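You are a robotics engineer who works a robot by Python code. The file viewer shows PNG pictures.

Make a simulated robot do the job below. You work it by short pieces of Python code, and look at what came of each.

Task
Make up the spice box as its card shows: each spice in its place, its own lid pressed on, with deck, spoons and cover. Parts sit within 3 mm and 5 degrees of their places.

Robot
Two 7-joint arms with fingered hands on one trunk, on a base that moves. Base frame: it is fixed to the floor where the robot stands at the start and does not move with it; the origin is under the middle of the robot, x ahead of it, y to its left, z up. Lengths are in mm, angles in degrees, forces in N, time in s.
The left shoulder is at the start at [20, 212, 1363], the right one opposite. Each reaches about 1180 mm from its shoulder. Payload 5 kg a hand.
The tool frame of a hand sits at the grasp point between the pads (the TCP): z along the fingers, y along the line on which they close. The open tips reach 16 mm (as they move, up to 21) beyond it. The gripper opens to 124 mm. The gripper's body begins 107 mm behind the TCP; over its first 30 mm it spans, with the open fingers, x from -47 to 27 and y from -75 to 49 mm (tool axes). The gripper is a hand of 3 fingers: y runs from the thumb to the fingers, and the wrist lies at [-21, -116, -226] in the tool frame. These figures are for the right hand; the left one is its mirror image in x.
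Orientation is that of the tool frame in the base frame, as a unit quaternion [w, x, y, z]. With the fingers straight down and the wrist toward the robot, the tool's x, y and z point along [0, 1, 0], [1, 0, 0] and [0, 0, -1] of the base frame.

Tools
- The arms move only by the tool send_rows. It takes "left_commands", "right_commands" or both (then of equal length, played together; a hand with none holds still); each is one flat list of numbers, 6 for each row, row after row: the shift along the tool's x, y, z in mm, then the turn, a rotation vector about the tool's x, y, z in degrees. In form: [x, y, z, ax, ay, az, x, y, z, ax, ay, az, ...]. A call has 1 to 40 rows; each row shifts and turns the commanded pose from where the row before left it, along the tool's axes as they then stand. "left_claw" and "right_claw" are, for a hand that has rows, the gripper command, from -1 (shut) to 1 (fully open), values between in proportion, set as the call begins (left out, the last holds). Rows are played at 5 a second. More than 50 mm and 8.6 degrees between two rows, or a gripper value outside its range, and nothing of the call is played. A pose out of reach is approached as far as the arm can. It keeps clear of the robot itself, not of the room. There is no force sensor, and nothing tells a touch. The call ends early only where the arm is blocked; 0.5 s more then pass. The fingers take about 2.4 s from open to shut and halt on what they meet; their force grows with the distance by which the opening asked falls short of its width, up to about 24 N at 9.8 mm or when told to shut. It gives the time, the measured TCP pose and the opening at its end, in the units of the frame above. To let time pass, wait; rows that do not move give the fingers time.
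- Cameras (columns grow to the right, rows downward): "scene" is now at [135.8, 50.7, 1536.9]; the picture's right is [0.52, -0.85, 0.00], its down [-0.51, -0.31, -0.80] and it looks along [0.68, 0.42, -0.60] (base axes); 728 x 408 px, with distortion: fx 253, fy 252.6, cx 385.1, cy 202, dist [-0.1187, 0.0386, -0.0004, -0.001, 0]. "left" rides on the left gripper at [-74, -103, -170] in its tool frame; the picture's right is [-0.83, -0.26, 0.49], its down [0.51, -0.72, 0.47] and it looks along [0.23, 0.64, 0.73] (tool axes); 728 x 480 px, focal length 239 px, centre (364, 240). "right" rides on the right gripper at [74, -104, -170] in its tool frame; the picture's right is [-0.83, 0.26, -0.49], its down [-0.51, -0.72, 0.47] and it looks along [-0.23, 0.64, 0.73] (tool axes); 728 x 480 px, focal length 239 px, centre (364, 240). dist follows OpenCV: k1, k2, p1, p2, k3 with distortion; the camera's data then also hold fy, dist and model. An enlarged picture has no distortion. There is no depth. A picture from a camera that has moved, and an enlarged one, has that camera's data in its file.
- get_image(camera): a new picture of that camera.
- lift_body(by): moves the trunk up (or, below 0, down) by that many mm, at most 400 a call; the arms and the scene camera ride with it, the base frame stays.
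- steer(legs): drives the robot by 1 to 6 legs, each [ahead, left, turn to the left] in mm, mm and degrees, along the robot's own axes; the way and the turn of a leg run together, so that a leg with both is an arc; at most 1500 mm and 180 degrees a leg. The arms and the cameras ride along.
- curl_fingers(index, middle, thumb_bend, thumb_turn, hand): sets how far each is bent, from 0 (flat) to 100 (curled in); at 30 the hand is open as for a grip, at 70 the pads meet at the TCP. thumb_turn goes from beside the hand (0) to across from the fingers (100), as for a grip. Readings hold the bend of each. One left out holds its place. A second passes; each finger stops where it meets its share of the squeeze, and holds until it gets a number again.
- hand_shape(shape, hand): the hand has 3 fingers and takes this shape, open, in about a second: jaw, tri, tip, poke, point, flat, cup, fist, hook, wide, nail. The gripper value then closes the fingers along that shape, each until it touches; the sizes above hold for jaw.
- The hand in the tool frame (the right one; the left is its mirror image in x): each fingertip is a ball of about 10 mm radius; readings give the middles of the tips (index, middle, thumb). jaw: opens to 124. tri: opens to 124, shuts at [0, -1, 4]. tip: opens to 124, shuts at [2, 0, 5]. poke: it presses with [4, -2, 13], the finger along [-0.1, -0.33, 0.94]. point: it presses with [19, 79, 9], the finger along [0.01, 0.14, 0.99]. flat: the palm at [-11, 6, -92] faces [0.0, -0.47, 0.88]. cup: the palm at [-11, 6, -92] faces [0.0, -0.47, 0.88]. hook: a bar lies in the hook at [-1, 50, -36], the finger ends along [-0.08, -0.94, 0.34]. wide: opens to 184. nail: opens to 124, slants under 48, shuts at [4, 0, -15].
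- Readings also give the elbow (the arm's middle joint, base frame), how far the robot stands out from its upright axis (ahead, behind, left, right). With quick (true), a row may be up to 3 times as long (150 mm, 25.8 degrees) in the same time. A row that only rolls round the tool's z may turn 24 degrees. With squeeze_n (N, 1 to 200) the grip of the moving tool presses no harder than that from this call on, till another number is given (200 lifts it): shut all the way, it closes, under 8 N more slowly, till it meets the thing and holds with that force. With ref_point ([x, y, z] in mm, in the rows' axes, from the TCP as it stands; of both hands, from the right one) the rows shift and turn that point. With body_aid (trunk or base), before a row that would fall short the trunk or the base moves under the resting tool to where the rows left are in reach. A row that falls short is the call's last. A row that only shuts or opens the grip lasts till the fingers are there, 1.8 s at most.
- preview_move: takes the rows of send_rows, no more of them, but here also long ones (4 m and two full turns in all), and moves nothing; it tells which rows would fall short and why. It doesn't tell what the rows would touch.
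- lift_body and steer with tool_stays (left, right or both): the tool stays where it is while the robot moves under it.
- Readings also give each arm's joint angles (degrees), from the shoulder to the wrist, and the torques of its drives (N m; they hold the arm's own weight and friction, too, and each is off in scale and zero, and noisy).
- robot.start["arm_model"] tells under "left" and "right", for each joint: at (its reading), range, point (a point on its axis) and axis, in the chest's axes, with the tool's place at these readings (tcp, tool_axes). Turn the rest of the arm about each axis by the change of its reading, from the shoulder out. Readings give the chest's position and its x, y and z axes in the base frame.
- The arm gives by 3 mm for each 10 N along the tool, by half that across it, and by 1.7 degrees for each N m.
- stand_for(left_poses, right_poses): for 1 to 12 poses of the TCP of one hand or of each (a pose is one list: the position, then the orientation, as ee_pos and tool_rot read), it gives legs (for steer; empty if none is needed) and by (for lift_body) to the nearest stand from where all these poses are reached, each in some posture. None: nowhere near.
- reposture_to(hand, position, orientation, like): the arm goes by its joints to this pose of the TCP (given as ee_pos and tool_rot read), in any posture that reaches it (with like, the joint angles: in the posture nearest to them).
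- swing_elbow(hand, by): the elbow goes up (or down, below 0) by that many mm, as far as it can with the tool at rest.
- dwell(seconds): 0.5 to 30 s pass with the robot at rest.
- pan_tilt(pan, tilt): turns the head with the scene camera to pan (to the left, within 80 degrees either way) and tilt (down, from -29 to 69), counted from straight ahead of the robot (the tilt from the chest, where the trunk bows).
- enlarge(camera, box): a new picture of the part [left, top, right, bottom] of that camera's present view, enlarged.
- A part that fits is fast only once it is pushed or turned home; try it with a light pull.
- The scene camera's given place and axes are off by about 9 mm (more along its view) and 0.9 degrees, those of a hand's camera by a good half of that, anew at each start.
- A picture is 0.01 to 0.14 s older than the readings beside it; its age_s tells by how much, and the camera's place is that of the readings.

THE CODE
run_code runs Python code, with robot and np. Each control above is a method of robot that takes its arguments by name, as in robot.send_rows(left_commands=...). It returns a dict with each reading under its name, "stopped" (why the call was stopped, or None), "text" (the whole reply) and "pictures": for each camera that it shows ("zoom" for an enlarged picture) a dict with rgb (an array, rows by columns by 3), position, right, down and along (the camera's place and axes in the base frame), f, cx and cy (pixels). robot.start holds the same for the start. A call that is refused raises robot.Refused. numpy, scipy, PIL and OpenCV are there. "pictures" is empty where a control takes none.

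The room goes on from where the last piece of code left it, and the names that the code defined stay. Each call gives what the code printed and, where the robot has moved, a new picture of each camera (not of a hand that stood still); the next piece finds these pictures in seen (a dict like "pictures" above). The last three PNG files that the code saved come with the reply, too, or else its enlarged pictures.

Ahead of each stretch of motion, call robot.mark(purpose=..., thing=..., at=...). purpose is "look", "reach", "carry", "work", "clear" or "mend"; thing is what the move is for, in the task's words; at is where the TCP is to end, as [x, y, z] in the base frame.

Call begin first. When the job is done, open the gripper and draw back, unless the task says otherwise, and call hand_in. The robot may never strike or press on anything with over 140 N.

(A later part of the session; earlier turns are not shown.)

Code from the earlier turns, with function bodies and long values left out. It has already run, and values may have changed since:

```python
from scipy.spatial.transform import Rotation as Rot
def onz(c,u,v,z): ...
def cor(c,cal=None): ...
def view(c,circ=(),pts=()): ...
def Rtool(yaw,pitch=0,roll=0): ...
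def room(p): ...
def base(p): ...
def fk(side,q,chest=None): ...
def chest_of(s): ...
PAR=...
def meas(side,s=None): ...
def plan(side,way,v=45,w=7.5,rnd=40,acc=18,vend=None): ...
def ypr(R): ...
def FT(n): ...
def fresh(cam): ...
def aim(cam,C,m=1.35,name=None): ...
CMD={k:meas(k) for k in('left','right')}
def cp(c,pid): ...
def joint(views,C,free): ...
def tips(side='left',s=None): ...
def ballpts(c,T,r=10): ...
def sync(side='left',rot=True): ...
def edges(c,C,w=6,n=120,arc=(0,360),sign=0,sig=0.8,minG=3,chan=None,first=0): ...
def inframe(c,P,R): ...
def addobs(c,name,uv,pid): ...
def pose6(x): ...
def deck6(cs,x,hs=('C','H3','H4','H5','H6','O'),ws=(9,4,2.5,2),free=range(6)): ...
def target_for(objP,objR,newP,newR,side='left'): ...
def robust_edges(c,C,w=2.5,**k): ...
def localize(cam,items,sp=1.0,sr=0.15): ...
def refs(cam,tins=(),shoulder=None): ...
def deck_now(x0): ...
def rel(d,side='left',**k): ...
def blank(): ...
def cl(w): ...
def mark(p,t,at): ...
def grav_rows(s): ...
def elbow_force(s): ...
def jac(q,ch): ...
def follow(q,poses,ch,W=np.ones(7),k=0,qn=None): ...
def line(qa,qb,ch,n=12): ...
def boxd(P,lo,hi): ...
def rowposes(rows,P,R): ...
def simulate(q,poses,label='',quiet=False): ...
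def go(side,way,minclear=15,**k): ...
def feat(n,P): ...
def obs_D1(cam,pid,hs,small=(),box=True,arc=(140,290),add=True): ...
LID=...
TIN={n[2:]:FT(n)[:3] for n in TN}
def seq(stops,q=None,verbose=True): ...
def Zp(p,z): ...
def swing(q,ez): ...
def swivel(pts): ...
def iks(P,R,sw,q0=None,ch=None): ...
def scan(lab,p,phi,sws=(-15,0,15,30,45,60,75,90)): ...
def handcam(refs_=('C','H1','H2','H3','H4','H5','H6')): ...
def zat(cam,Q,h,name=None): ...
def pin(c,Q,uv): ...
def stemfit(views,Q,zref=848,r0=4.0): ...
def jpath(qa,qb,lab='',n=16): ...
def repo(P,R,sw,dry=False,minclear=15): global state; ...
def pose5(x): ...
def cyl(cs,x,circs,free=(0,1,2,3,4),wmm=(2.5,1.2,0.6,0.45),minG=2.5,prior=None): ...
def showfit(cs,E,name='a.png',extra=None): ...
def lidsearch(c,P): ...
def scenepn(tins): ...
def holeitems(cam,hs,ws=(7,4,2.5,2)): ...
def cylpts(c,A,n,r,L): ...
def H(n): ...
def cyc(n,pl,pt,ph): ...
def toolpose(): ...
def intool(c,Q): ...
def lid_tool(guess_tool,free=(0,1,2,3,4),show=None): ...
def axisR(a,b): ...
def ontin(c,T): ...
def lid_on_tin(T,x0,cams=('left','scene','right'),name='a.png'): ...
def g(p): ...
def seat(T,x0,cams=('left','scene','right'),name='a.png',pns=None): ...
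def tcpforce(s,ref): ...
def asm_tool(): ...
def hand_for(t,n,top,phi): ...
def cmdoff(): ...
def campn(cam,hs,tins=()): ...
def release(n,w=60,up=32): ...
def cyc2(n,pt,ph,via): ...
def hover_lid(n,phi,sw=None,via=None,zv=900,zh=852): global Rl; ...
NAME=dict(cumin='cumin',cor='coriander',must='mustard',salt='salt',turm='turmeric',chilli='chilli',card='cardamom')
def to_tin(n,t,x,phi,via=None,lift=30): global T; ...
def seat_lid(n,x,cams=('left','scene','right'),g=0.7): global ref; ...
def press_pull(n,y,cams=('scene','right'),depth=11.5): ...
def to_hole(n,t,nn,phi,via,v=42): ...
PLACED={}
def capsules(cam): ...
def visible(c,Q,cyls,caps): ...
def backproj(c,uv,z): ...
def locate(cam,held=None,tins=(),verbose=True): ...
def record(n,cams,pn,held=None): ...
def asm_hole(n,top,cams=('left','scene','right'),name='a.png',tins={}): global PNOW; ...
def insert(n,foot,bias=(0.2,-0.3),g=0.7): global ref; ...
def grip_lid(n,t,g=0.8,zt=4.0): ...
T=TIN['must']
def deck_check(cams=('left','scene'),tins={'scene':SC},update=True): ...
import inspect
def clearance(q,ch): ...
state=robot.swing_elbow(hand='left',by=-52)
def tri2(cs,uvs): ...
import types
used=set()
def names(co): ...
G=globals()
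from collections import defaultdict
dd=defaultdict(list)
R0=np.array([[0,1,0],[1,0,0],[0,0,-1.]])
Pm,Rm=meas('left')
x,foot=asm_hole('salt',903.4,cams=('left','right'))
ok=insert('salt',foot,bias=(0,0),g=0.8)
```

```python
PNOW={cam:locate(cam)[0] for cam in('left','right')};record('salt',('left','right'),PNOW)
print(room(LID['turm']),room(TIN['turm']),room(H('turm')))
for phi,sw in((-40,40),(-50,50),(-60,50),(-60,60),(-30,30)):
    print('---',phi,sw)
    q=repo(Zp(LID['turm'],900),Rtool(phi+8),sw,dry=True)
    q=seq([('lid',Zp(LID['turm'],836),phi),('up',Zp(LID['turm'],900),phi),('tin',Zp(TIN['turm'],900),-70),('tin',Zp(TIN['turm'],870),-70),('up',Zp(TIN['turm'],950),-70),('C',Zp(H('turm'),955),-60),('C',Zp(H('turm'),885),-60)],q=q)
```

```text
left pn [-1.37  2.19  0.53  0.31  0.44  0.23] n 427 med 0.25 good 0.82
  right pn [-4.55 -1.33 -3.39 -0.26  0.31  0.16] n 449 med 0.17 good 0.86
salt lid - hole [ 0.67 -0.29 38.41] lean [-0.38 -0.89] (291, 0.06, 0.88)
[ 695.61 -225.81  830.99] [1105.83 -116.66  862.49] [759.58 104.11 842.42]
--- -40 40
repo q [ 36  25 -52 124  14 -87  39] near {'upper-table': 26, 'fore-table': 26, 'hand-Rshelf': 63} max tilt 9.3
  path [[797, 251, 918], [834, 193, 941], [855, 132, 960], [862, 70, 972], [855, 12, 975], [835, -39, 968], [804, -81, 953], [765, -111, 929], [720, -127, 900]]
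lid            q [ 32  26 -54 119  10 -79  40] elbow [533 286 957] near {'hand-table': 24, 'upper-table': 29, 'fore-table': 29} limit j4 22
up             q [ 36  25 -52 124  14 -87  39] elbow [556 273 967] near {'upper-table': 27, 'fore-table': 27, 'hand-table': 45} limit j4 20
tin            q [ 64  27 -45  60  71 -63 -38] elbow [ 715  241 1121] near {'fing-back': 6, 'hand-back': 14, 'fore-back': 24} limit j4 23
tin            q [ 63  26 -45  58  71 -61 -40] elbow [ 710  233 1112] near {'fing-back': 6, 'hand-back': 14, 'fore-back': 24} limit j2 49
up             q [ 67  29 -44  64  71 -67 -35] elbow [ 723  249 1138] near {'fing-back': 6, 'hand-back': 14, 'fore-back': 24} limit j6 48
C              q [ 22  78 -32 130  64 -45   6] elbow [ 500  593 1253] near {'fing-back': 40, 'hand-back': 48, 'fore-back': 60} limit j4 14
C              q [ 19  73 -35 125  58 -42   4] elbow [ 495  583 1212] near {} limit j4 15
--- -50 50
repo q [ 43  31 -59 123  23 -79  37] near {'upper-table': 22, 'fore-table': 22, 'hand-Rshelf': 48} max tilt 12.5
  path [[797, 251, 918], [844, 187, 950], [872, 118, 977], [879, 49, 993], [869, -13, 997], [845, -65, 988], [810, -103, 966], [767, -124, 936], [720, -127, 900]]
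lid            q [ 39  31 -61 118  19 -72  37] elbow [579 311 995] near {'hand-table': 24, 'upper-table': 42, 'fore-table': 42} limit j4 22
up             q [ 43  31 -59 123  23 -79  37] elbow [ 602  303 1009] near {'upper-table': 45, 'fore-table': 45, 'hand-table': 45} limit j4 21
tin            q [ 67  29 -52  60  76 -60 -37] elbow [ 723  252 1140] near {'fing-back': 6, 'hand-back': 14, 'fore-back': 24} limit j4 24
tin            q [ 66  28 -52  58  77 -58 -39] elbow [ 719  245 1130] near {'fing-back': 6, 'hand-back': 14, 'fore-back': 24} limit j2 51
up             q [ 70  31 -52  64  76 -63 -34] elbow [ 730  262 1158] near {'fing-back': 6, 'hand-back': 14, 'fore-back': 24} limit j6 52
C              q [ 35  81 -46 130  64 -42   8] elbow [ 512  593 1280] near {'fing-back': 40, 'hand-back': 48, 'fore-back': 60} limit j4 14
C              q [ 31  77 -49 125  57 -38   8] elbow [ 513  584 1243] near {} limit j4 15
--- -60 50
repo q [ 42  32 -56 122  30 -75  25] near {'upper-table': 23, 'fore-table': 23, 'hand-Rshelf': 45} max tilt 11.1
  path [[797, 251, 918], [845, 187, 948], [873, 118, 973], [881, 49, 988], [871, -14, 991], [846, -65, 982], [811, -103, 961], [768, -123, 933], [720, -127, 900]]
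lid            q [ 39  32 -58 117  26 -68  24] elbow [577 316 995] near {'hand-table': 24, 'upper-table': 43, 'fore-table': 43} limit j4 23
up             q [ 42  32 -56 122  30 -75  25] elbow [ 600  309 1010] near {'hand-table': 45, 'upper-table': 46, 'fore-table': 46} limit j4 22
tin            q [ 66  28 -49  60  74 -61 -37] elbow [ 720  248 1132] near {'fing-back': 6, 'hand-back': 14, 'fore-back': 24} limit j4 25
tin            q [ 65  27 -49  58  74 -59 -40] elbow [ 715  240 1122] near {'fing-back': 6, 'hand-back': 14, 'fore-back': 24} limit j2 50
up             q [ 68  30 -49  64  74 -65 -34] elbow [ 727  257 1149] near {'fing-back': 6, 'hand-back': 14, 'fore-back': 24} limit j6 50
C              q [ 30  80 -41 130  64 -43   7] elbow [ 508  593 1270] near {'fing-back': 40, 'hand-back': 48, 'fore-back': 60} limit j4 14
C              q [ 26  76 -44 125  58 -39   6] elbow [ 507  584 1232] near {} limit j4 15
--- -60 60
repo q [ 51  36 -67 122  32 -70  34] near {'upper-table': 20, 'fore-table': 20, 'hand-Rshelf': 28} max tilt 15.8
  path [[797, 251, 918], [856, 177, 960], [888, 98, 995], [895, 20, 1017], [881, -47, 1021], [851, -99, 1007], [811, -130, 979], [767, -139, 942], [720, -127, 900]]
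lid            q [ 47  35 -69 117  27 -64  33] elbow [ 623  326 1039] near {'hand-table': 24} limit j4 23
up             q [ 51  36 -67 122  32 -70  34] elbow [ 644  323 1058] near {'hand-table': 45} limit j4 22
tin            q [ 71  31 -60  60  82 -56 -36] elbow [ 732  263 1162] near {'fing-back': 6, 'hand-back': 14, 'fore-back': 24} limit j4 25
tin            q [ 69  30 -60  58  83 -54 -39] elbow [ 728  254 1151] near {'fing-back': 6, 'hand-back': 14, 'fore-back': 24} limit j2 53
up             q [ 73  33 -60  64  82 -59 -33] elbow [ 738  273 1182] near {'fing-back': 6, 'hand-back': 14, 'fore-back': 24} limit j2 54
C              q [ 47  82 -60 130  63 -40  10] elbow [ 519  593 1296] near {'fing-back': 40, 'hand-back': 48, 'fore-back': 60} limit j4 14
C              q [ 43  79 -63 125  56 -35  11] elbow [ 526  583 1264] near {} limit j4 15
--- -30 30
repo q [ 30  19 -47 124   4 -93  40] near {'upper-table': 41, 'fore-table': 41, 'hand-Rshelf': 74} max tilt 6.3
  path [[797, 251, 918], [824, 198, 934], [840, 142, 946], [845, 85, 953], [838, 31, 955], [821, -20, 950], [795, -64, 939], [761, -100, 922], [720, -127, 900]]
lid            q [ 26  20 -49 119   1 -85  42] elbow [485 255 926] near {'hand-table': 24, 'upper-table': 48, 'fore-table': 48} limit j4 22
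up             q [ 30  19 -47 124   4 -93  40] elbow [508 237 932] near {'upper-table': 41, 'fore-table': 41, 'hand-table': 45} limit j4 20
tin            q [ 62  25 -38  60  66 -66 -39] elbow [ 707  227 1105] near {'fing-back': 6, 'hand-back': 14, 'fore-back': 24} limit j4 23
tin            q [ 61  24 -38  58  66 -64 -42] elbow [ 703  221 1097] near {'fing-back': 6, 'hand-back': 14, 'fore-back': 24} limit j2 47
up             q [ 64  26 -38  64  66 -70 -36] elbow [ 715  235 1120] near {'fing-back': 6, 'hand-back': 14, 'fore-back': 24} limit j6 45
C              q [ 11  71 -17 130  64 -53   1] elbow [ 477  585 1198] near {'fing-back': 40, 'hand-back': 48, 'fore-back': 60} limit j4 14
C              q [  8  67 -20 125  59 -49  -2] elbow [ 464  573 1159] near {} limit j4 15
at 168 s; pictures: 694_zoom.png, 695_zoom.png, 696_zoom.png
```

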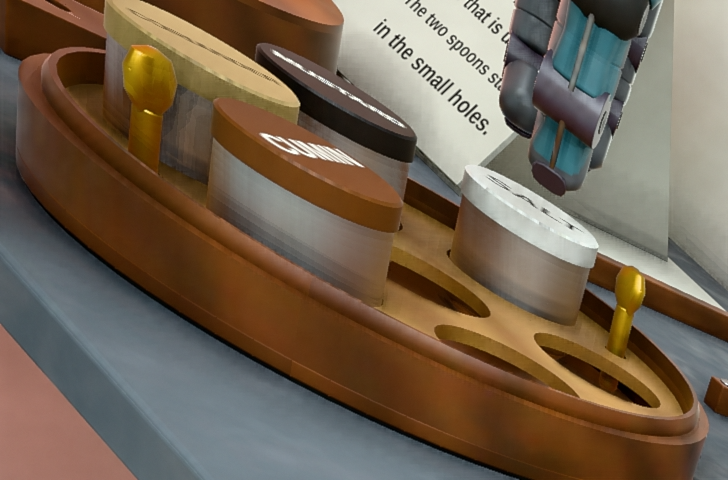

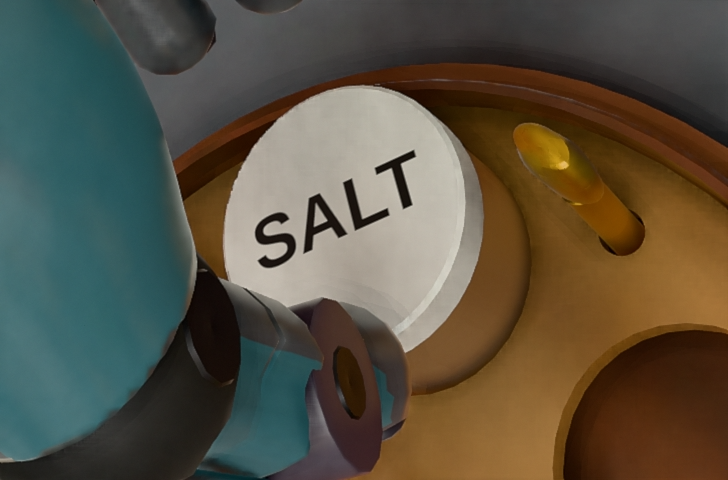

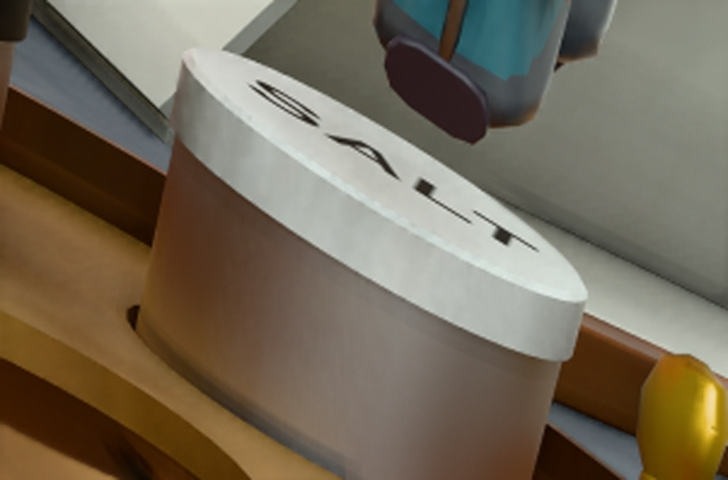

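```python
cL=cor(fresh('left'));cS=cor(fresh('scene'))
def edge_col(c,u,v0,v1):
    g=c['rgb'].astype(float).mean(2)[v0:v1,u-2:u+3].mean(1);d=np.abs(np.diff(g));i=d.argmax();return v0+i+1.0
for u in(420,480,540,600,660):
    v=edge_col(cL,u,100,125);print('left',u,v,room(onz(cL,u,v,816)))
for u in(355,385,398):
    v=edge_col(cS,u,100,116);print('scene',u,v,room(onz(cS,u,v,816)))
def Rlean(phi,th): return Rtool(phi+8)@Rot.from_euler('y',th,degrees=True).as_matrix()
def seqR(stops,q=None):
    q=np.array(state['left_joint angles']) if q is None else q;ch=chest_of(state)
    for lab,p,Rb in stops:
        Pa,Ra,_=fk('left',q,ch);w=Rot.from_matrix(Rb@Ra.T).as_rotvec();n=max(3,int(np.linalg.norm(p-Pa)/40),int(np.degrees(np.linalg.norm(w))/8))
        poses=[(Pa+(np.array(p)-Pa)*t,Rot.from_rotvec(w*t).as_matrix()@Ra) for t in np.linspace(0,1,n+1)[1:]]
        q,c,j=simulate(q,poses,lab.ljust(8))
    return q
a=room(PLACED['must'])-room(H('turm'));b=room(PLACED['cor'])-room(H('turm'));print('gap dir',np.degrees(np.arctan2(*(a+b)[1::-1])))
for phi,sw in((-60,45),(-60,35)):
    print('---',phi,sw)
    q=repo(Zp(LID['turm'],900),Rlean(phi,4),sw,dry=True);off=Rlean(-75,4)@[4.3,0,0]
    q=seqR([('lid',Zp(LID['turm'],836),Rlean(phi,4)),('up',Zp(LID['turm'],920),Rlean(phi,4)),('tin',Zp(TIN['turm'],900)-off,Rlean(-75,4)),('tin',Zp(TIN['turm'],870)-off,Rlean(-75,4)),('up',Zp(TIN['turm'],950)-off,Rlean(-75,4)),('C',Zp(H('turm'),955),Rlean(-67,4)),('C',Zp(H('turm'),885),Rlean(-67,4))],q=q)
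```

```text
left 420 114.0 [1164.92  326.9   816.  ]
left 480 113.0 [1166.27  208.84  816.  ]
left 540 113.0 [1165.31  123.99  816.  ]
left 600 112.0 [1166.27   61.31  816.  ]
left 660 112.0 [1165.53   12.23  816.  ]
scene 355 113.0 [1165.44  -70.11  816.  ]
scene 385 110.0 [1162.21 -191.2   816.  ]
scene 398 108.0 [1165.62 -245.36  816.  ]
gap dir 119.579657172873
--- -60 45
repo q [ 39  29 -53 123  24 -79  21] near {'upper-table': 25, 'fore-table': 25, 'hand-Rshelf': 51} max tilt 9.4
  path [[797, 251, 918], [839, 190, 944], [864, 125, 965], [871, 60, 978], [863, 0, 981], [841, -52, 974], [808, -91, 956], [767, -116, 931], [720, -127, 900]]
lid      q [ 35  29 -55 118  21 -72  20] elbow [556 303 975] near {'hand-table': 24, 'upper-table': 34, 'fore-table': 34} limit j4 23
up       q [ 40  28 -53 124  26 -81  22] elbow [586 289 992] near {'upper-table': 34, 'fore-table': 34, 'hand-table': 52} limit j4 20
tin      q [ 64  28 -45  62  71 -63 -43] elbow [ 712  246 1118] near {'fing-back': 17, 'hand-back': 26, 'fore-back': 33} limit j4 23
tin      q [ 63  27 -45  60  71 -61 -45] elbow [ 707  239 1109] near {'fing-back': 17, 'hand-back': 26, 'fore-back': 33} limit j2 50
up       q [ 66  29 -45  66  71 -66 -40] elbow [ 720  254 1135] near {'fing-back': 17, 'hand-back': 26, 'fore-back': 33} limit j6 49
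C        q [ 23  78 -33 130  65 -45  -3] elbow [ 502  592 1252] near {'fing-back': 50, 'hand-back': 60, 'fore-back': 69} limit j4 14
C        q [ 20  73 -36 126  59 -42  -5] elbow [ 496  582 1212] near {} limit j4 15
--- -60 35
repo q [ 32  23 -45 123  22 -82  13] near {'upper-table': 32, 'fore-table': 32, 'hand-Rshelf': 63} max tilt 5.6
  path [[797, 251, 918], [830, 196, 934], [849, 138, 947], [855, 79, 955], [848, 23, 956], [830, -28, 951], [801, -71, 939], [764, -104, 922], [720, -127, 900]]
lid      q [ 28  24 -47 118  19 -75  12] elbow [505 280 941] near {'hand-table': 24, 'upper-table': 37, 'fore-table': 37} limit j4 23
up       q [ 33  23 -44 124  23 -85  13] elbow [538 262 953] near {'upper-table': 28, 'fore-table': 28, 'hand-table': 52} limit j4 20
tin      q [ 60  24 -35  62  64 -68 -45] elbow [ 700  225 1093] near {'fing-back': 17, 'hand-back': 26, 'upper-table': 27} limit j4 23
tin      q [ 59  23 -35  60  64 -65 -47] elbow [ 695  219 1086] near {'fing-back': 17, 'hand-back': 26, 'fore-back': 33} limit j2 46
up       q [ 62  25 -35  66  64 -71 -42] elbow [ 709  232 1109] near {'fing-back': 17, 'hand-back': 26, 'fore-back': 33} limit j6 44
C        q [  8  66 -11 130  65 -58 -10] elbow [ 463  573 1160] near {'fing-back': 50, 'hand-back': 60, 'fore-back': 69} limit j4 14
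C        q [  5  62 -15 126  60 -54 -14] elbow [ 447  561 1127] near {} limit j4 15
at 168 s; pictures: none, as the robot has not moved
```

```python
Rl=Rlean(-60,4);Pl=Zp(LID['turm'],831.3)-Rl@[3.6,1.0,5.0];mark('reach',NAME['turm']+' lid',Pl)
repo(Zp(Pl,900),Rl,45)
go('left',[(Zp(Pl,853),Rl)],claw=cl(68),v=25,acc=10,vend=5)
P,R=toolpose();x,t,_=lid_tool(R.T@(LID['turm']+[0,0,.4]-P),free=(0,1,2),show='z0.png')
q=np.array(state['left_joint angles']);print('swivel',swivel(fk('left',q,chest_of(state))[2]))
```

```text
repo q [ 39  29 -54 123  24 -79  22] near {'upper-table': 25, 'fore-table': 25, 'hand-Rshelf': 51} max tilt 9.5
  path [[797, 251, 918], [839, 190, 944], [864, 124, 966], [871, 59, 979], [862, -2, 982], [839, -53, 974], [805, -93, 957], [764, -118, 931], [717, -128, 900]]
t=170.8 stopped=None left P=[ 716.  -129.   901.5] ypr=[-51.8    0.23   4.17] meas-cmd=[-0.55 -0.56  1.5 ] w=58.6 elbow(room)=[575. 289. 982.] q=[37.9, 27.7, -52.8, 123.5, 23.2, -79.7, 21.0]
  tips [[-8.1, 38.8, 5.2], [16.1, 38.1, 5.0], [0.1, -40.8, 2.9]] chest [224.2, 3.8, 1366.1]
  torque [ 0.11 -2.48  0.22 -0.13]
t=172.2 stopped=None left P=[ 715.  -128.5  853.3] ypr=[-51.79   0.19   4.06] meas-cmd=[-1.55 -0.06  0.3 ] w=66.4 elbow(room)=[558. 299. 972.] q=[35.6, 28.4, -54.6, 120.1, 20.8, -74.2, 20.8]
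  tips [[-9.1, 43.4, 4.9], [16.3, 42.8, 5.3], [0.1, -44.6, 3.8]] chest [224.3, 4.1, 1365.2]
lid [ 722.11 -127.58  832.55    0.      0.  ] (144, 0.02, 0.94) in tool [ 3.09  2.41 20.7 ]
swivel 44.03273605405593
at 172 s; pictures: scene, left, z0.png
```

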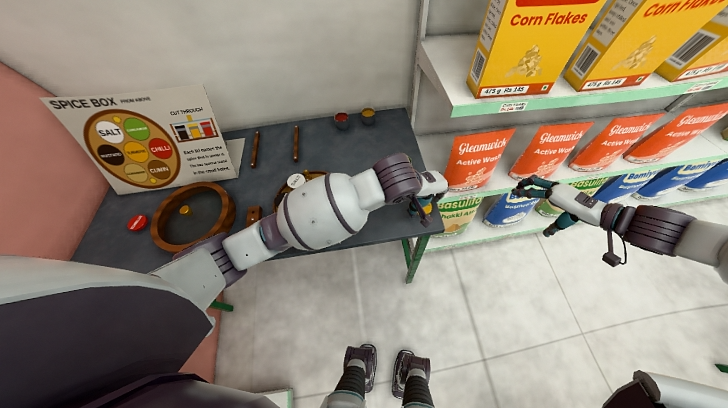

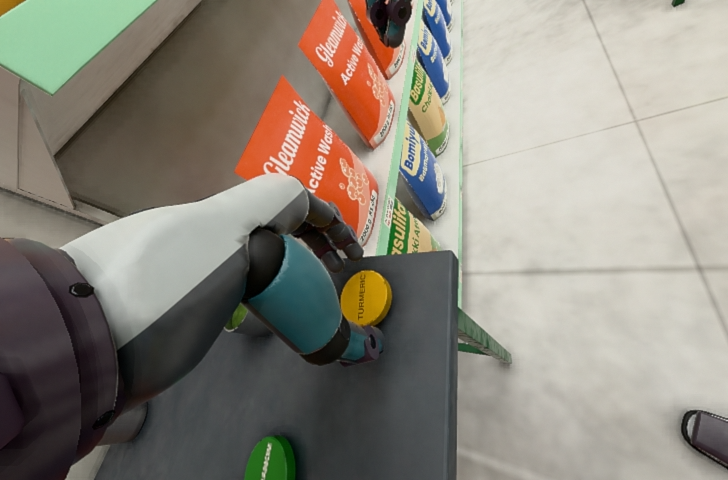

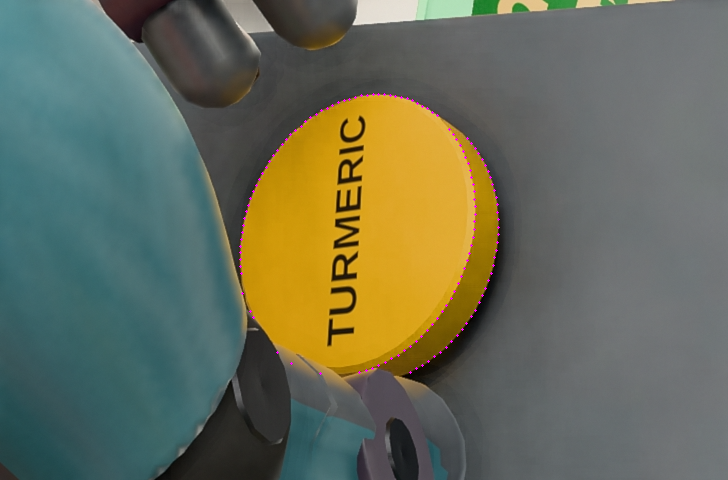

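```python
x,t,_=grip_lid('turm',t,zt=3.8);print(elbow_force(state)[0])
```

```text
t=173.2 stopped=None left P=[ 717.2 -130.6  837.6] ypr=[-51.8    0.3    4.02] meas-cmd=[-0.5  -1.58  1.49] w=66.4 elbow(room)=[554. 298. 970.] q=[34.9, 28.1, -55.0, 118.5, 19.9, -72.5, 20.5]
  tips [[-9.1, 43.4, 4.9], [16.3, 42.8, 5.3], [0.1, -44.6, 3.8]] chest [224.2, 4.1, 1365.2]
t=175.4 stopped=None left P=[ 717.2 -130.5  837.6] ypr=[-51.8    0.3    4.02] meas-cmd=[-0.5  -1.48  1.49] w=44.4 elbow(room)=[554. 298. 970.] q=[34.9, 28.1, -55.0, 118.5, 19.9, -72.5, 20.5]
  tips [[-9.2, 31.4, 5.1], [15.8, 32.7, 5.4], [-1.2, -34.8, 2.4]] chest [224.2, 4.1, 1365.2]
lid [ 721.04 -126.44  832.38    0.36   -0.55] (91, 0.03, 0.96) in tool [ 4.8  -0.35  4.98]
[ 0.33 -0.19 -0.    0.74]
at 175 s; pictures: scene, left, z1.png
```

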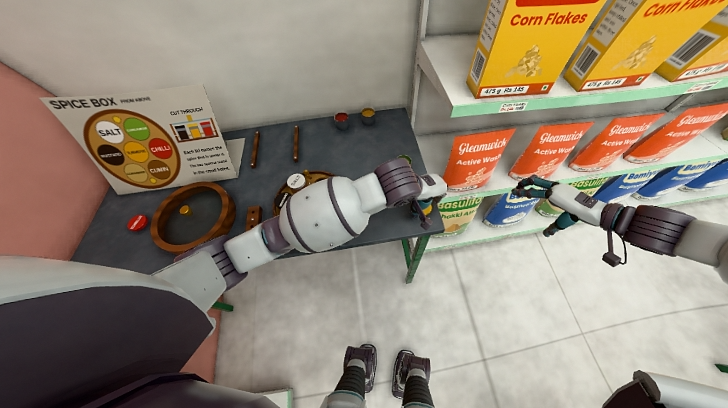

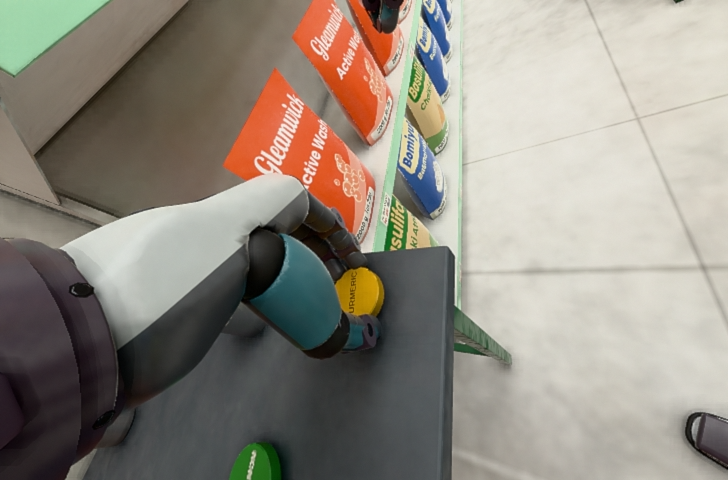

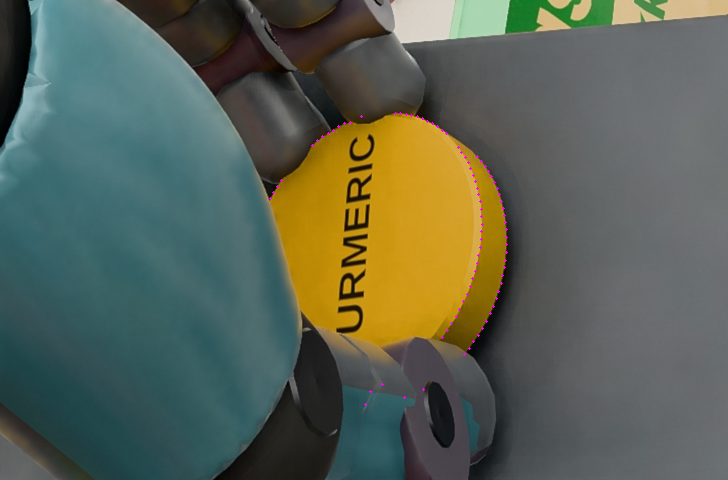

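```python
def to_tin(n,t,x,phi,via=None,lift=30,v=45,minclear=15):
    global T
    T=TIN[n];Rm=meas('left')[1];nn=(Rm.T@pose5(x)[1])[:,2]
    if np.hypot(x[3],x[4])<1.2: nn=Rm.T@np.array([0,0,1.])
    Pt,Rt=hand_for(t+[0,0,0.6],nn,T+[0,0,20],phi);P=CMD['left'][0];mark('carry',NAME[n]+' lid',Pt-[0,0,10]);print(Pt,ypr(Rt))
    way=[(np.array(p,float),Rt if isinstance(r,str) else r) for p,r in via] if via else [(Zp(0.5*(P+Pt),Pt[2]+14),Rt)]
    go('left',[(P+[0,0,lift],None)]+way+[(Pt+[0,0,16],Rt),(Pt,Rt)],v=34 if via is None else v,acc=8,vend=3,rnd=20,minclear=minclear)
to_tin('turm',t,x,-75,via=[([800,-97,915],None),([1030,5,913],'t')],lift=40,minclear=12)
x=lid_on_tin(T,[*(T+[0,0,20]),0,0],cams=('left','right'))
view(cor(aim('scene',[*Zp(T,875),27],3))).save('b.png')
```

```text
[1106.67   36.07  887.72] [-67.01   0.3    4.02]
t=180.1 stopped=None left P=[1106.8   36.6  888.2] ypr=[-67.28   0.34   4.02] meas-cmd=[0.13 0.53 0.48] w=44.4 elbow(room)=[ 708.  243. 1108.] q=[62.6, 26.8, -43.5, 61.7, 69.8, -62.6, -44.1]
  tips [[-9.2, 31.4, 5.1], [15.8, 32.7, 5.4], [-1.2, -34.8, 2.4]] chest [224.2, 6.2, 1365.1]
  left tin seen off [ 2.43  0.65 -1.62] (70, 0.04, 0.89)
  right tin seen off [-0.35 -1.17  0.25] (88, 0.03, 0.99)
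lid - tin [ 0.39 -0.61 19.41] lean [-0.35 -0.56] (214, 0.06, 0.97)
   alone left [-0.33 -0.05 20.58] [0.52 0.09] (91, 0.03, 0.93)
   alone right [-2.55 -2.63 20.09] [-0.26 -0.56] (122, 0.02, 0.99)
at 180 s; pictures: scene, left, a.png, b.png
```

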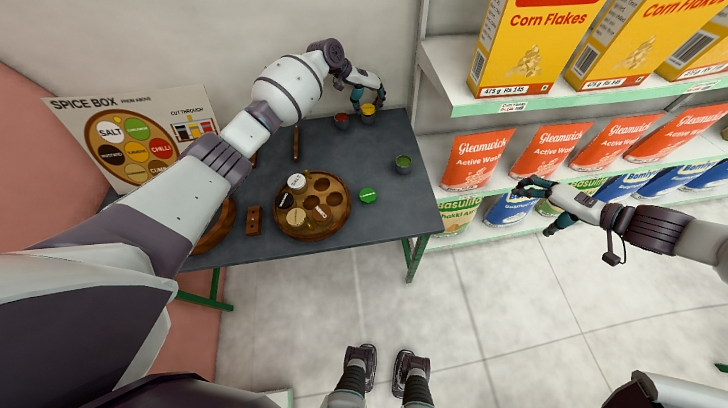

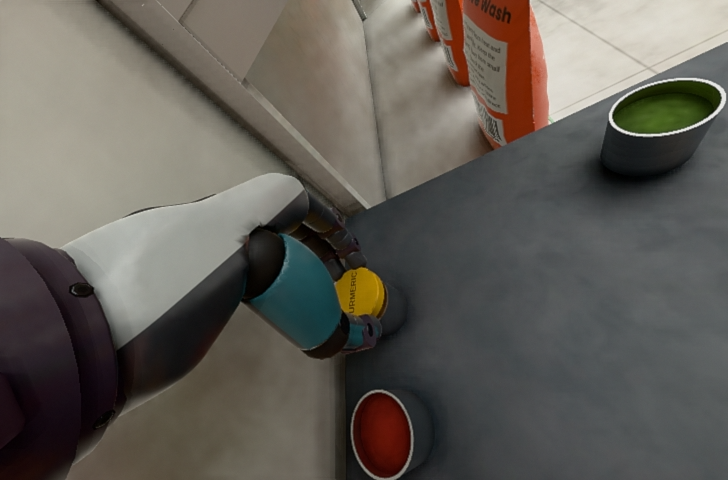

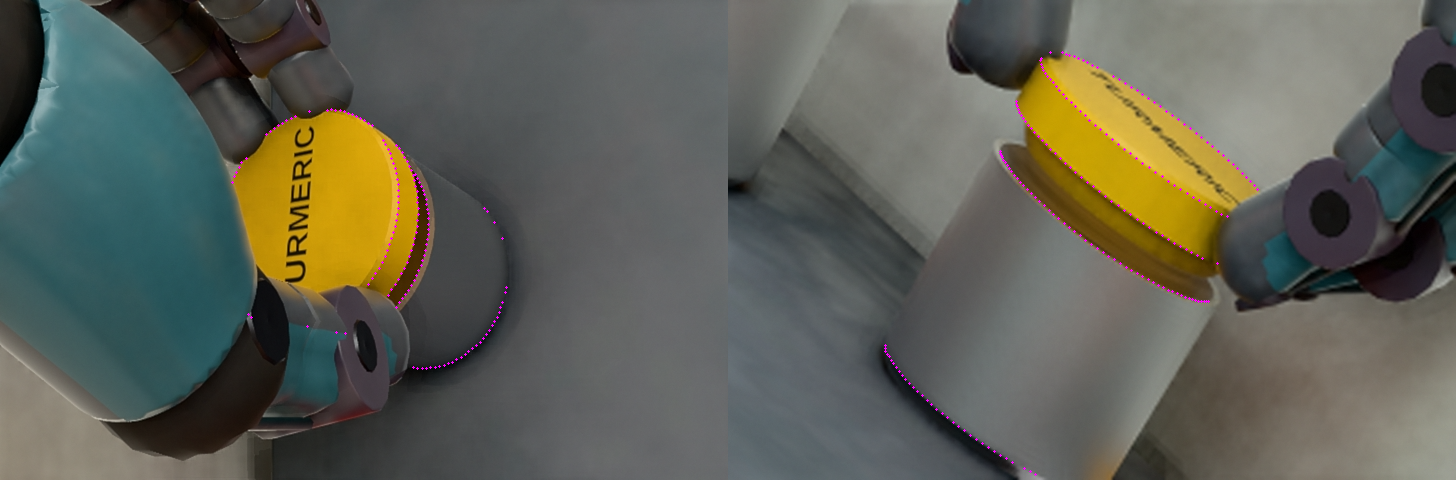

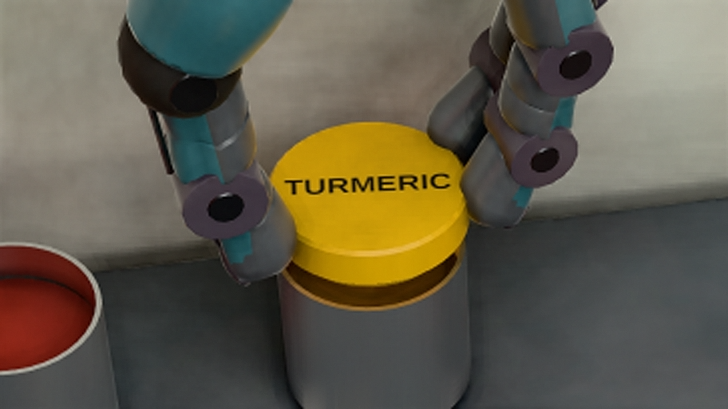

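```python
x=lid_on_tin(T,x,cams=('left','scene','right'),name='c.png')
if np.hypot(*(x[:2]-T[:2]))<1.6: y=seat_lid('turm',x,cams=('left','scene','right'))
```

```text
left tin seen off [ 2.41  0.66 -1.59] (69, 0.04, 0.88)
  scene tin seen off [-0.44 -0.24  0.06] (103, 0.05, 0.99)
  right tin seen off [-0.39 -1.2   0.26] (88, 0.03, 0.99)
lid - tin [ 0.41 -0.49 19.39] lean [-0.24 -0.61] (352, 0.08, 0.88)
   alone left [-0.26 -0.09 20.48] [0.48 0.08] (92, 0.03, 0.93)
   alone scene [ 0.59 -0.5  19.25] [0.14 0.03] (135, 0.05, 0.9)
   alone right [-1.98 -2.18 19.95] [-0.29 -0.55] (124, 0.03, 0.98)
t=181.4 stopped=None left P=[1106.5   35.7  879.8] ypr=[-67.28   0.36   4.13] meas-cmd=[ 0.12 -0.71  1.17] w=44.1 elbow(room)=[ 707.  242. 1107.] q=[62.2, 26.6, -43.4, 61.1, 69.8, -62.0, -44.7]
  tips [[-8.8, 29.7, 5.0], [15.8, 32.7, 5.4], [0.1, -33.9, 2.5]] chest [223.8, 6.1, 1365.2]
force [ 0.66 -0.34  1.39]
  left foot off [ 1.06  0.55 -0.44] (43, 0.03, 0.98)
  scene foot off [ 0.39  0.25 -0.25] (53, 0.05, 1.0)
  right foot off [ 0.22 -0.77  0.05] (53, 0.02, 1.0)
lid - tin [-0.62 -0.09 11.24] lean [-0.99 -1.03] (363, 0.09, 0.9)
at 181 s; pictures: scene, left, c.png, a.png
```

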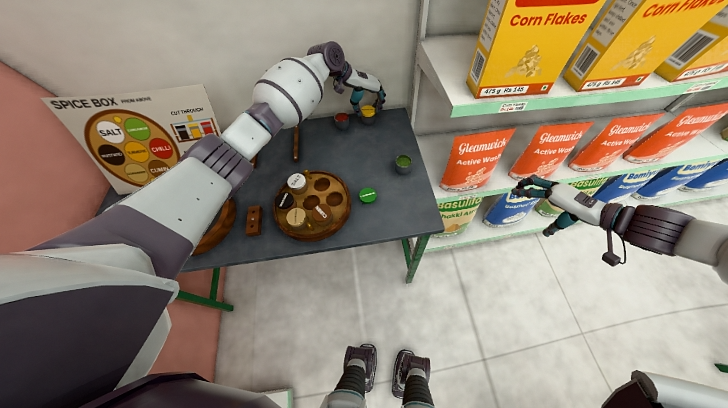

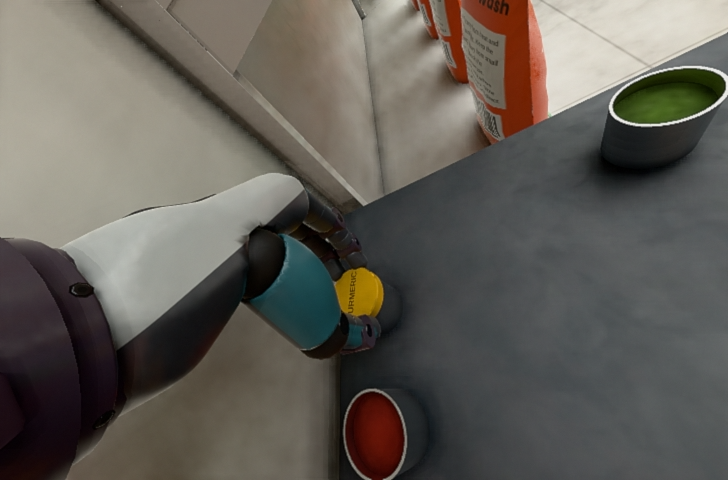

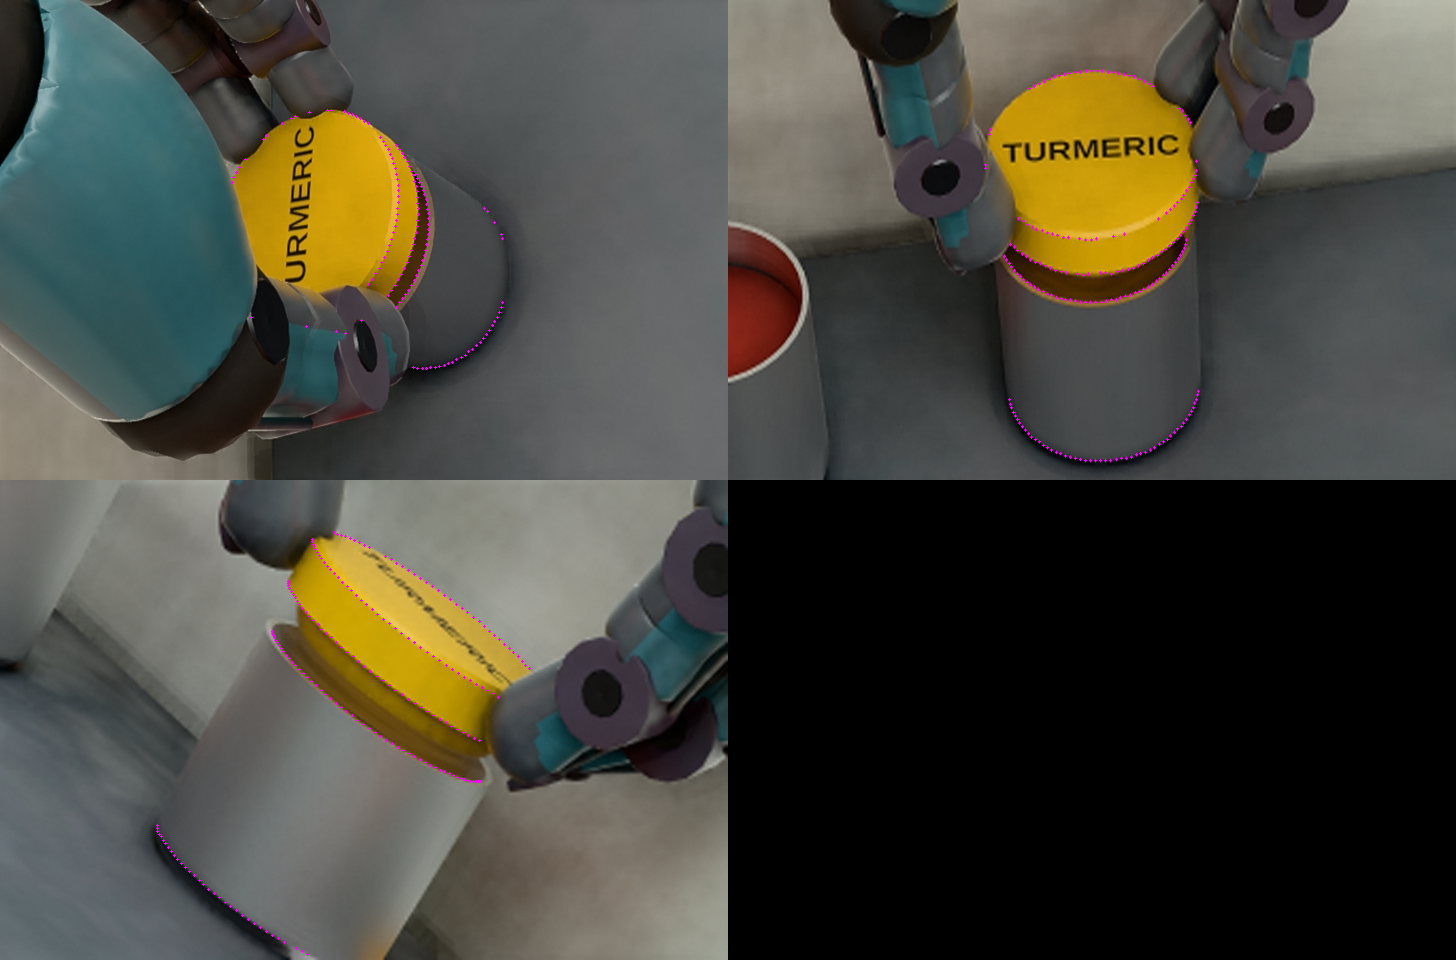

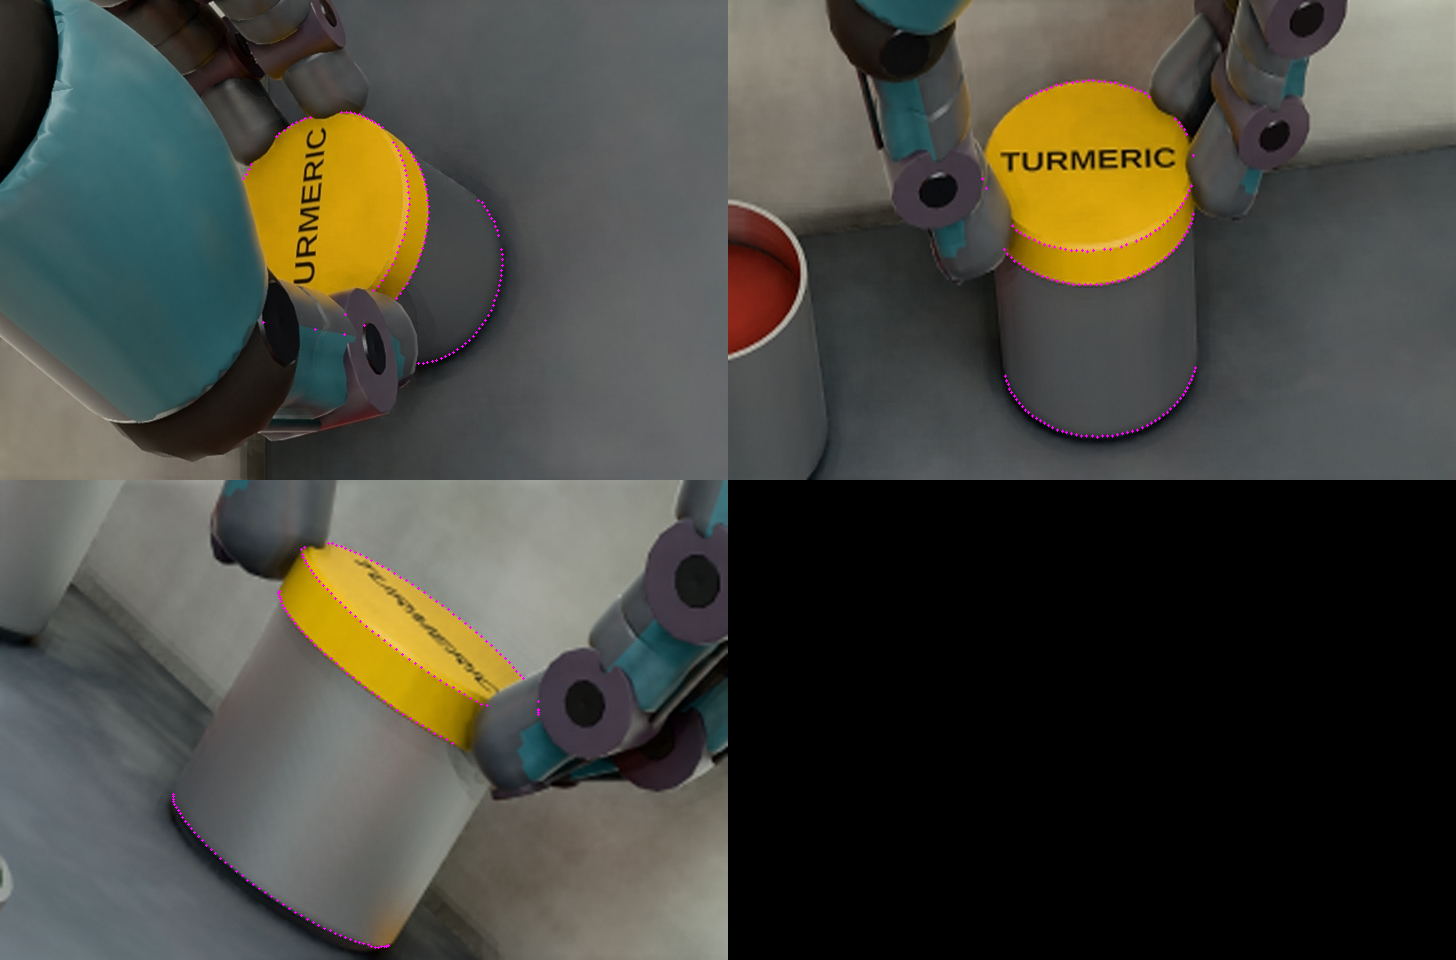

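```python
t,nn=press_pull('turm',y,cams=('scene','right'),depth=11.5)
```

```text
t=182.9 stopped=None left P=[1106.9   35.7  876.9] ypr=[-67.04   0.64   4.32] meas-cmd=[ 0.52 -0.71 11.01] w=45.3 elbow(room)=[ 705.  241. 1104.] q=[62.0, 26.3, -43.3, 60.6, 69.7, -61.5, -45.2]
  tips [[-8.8, 29.7, 5.0], [15.9, 31.6, 4.9], [1.4, -34.9, 4.1]] chest [221.3, 4.6, 1367.3]
  TORQUE residual [-16.85  -2.15  -9.25  -6.58]
force on hand [-0.17  2.19 20.01]
lid [1112.08   39.96  872.85   -0.15   -0.05] (85, 0.03, 0.98) in tool [5.99 0.08 4.29]
t=184.9 stopped=None left P=[1107.1   35.7  886.4] ypr=[-67.28   0.36   4.13] meas-cmd=[ 0.72 -0.71  0.5 ] w=44.8 elbow(room)=[ 707.  243. 1107.] q=[62.4, 26.7, -43.2, 61.7, 69.6, -62.6, -44.2]
  tips [[-8.8, 29.7, 5.0], [15.9, 31.6, 4.9], [1.3, -34.2, 2.8]] chest [223.9, 5.6, 1366.9]
asm [1112.8    37.6   880.37   -0.26   -0.21] (134, 0.03, 0.99) in tool [5.69 0.51 5.65]
at 185 s; pictures: scene, left, b.png
```

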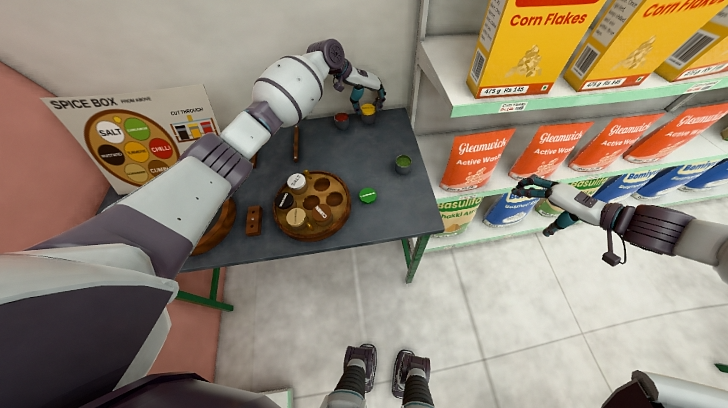

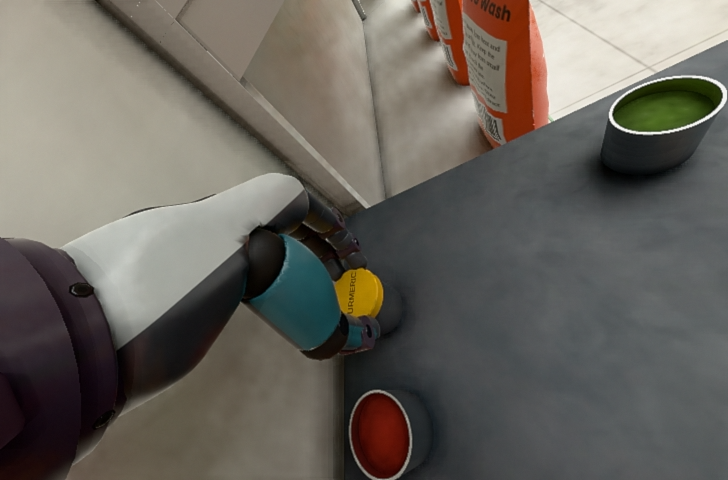

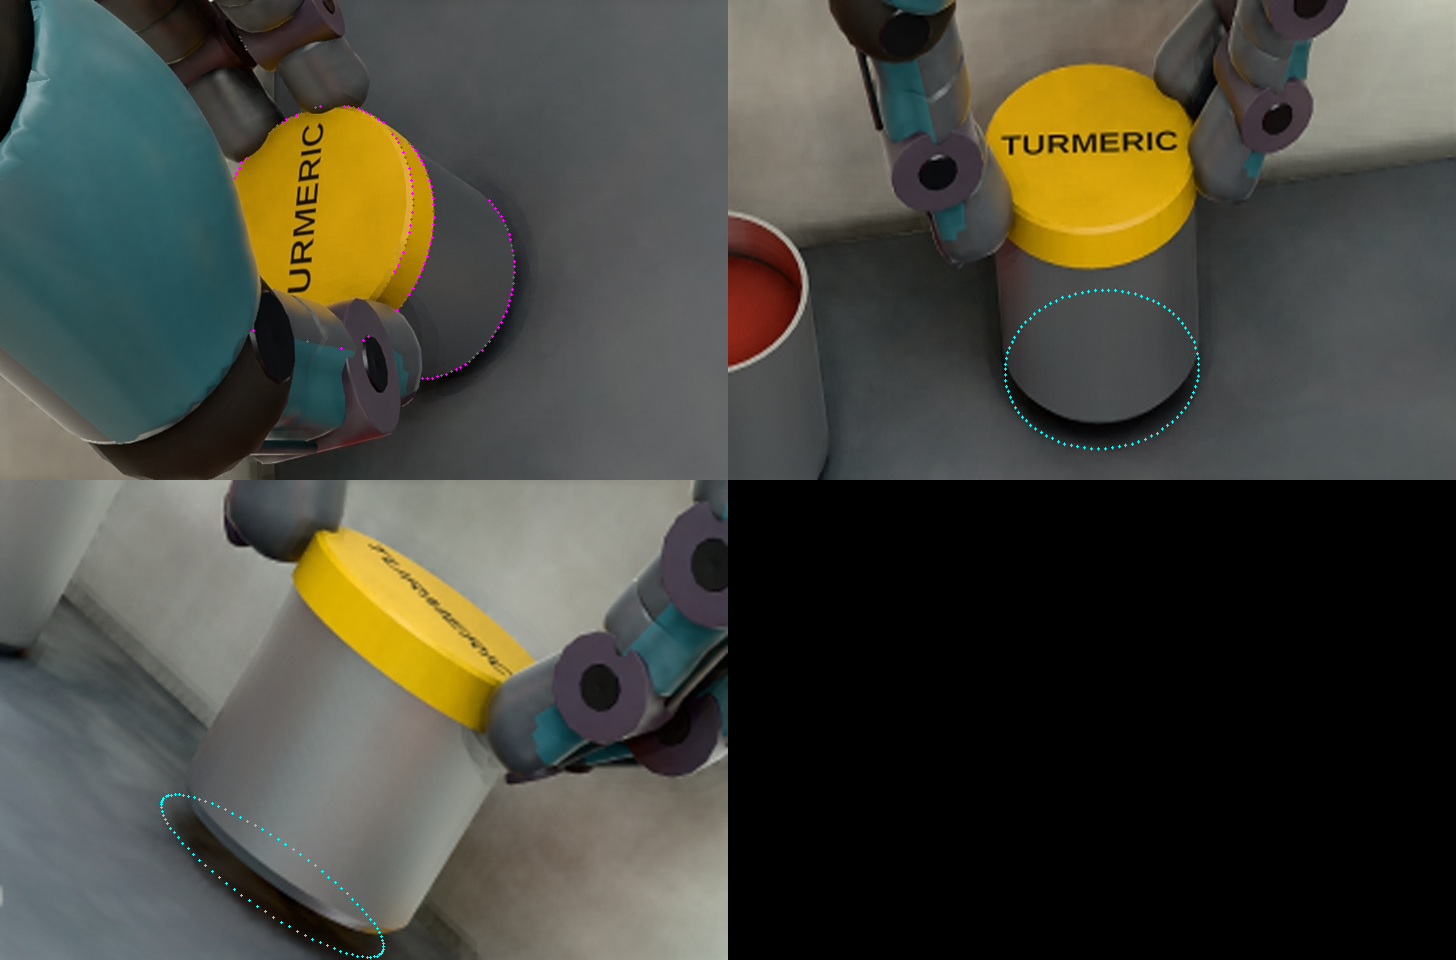

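```python
P=CMD['left'][0].copy()
to_hole('turm',t,nn,-67.6,lambda Pt:[(Zp(P,930)+[-8,0,0],None),([900,135,958.],'t'),(Zp(Pt,955),'t')],v=38) if False else None
def to_hole(n,t,nn,phi,via,v=42,minclear=25):
    Hh=H(n);Pt,Rt=hand_for(t+[0,0,0.8],nn,Zp(Hh,PAR['D1z']+5+56),phi);print(Pt,ypr(Rt))
    mark('carry',NAME[n]+' tin',Pt-[0,0,23])
    way=[(np.array(p,float),Rt if isinstance(r,str) else r) for p,r in via(Pt)]+[(Pt+[0,0,10],Rt),(Pt,Rt)]
    rows,_=plan('left',way,v=v,acc=9,vend=4,rnd=25);q0=np.array(state['left_joint angles']);Pq,Rq,_=fk('left',q0,chest_of(state));simulate(q0,rowposes(rows,Pq,Rq),'plan')
    go('left',way,v=v,acc=9,vend=4,rnd=25,minclear=minclear)
to_hole('turm',t,nn,-67.6,lambda Pt:[(Zp(P,930)+[-8,0,0],None),([900,135,958.],'t'),(Zp(Pt,955),'t')],v=38,minclear=12)
SC=('T_card','T_chilli')
x,foot=asm_hole('turm',903.4,cams=('left','scene','right'),tins={'scene':SC})
```

```text
[732.16 206.21 909.47] [-59.62   0.46   3.82]
plan q [ 17  74 -31 128  62 -44  -6] elbow [ 491  588 1219] near {'fing-back': 20, 'hand-back': 29, 'fore-back': 36} limit j4 14
t=189.1 stopped=None left P=[731.4 205.3 909.2] ypr=[-59.86   0.54   3.77] meas-cmd=[-0.76 -0.91 -0.27] w=44.7 elbow(room)=[ 494.  589. 1221.] q=[18.3, 74.5, -32.3, 128.1, 61.5, -43.3, -4.9]
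  tips [[-8.8, 29.7, 5.0], [15.9, 31.6, 4.9], [1.3, -34.2, 2.8]] chest [223.9, 5.7, 1366.9]
  left pn [-0.41 -0.69 -0.91  0.01  0.42  0.34] n 367 med 0.28 good 0.78
  scene pn [-0.18  0.   -0.13  0.01 -0.    0.01] n 606 med 0.2 good 0.78
  right pn [-4.68 -1.27 -3.92 -0.28  0.34  0.16] n 397 med 0.17 good 0.87
top - hole [-1.11 -0.24 59.93] lean [0.53 0.21] (417, 0.07, 0.89) foot - hole [-1.63 -0.45  3.94] grip depth 6.3
at 189 s; pictures: scene, left, a.png
```

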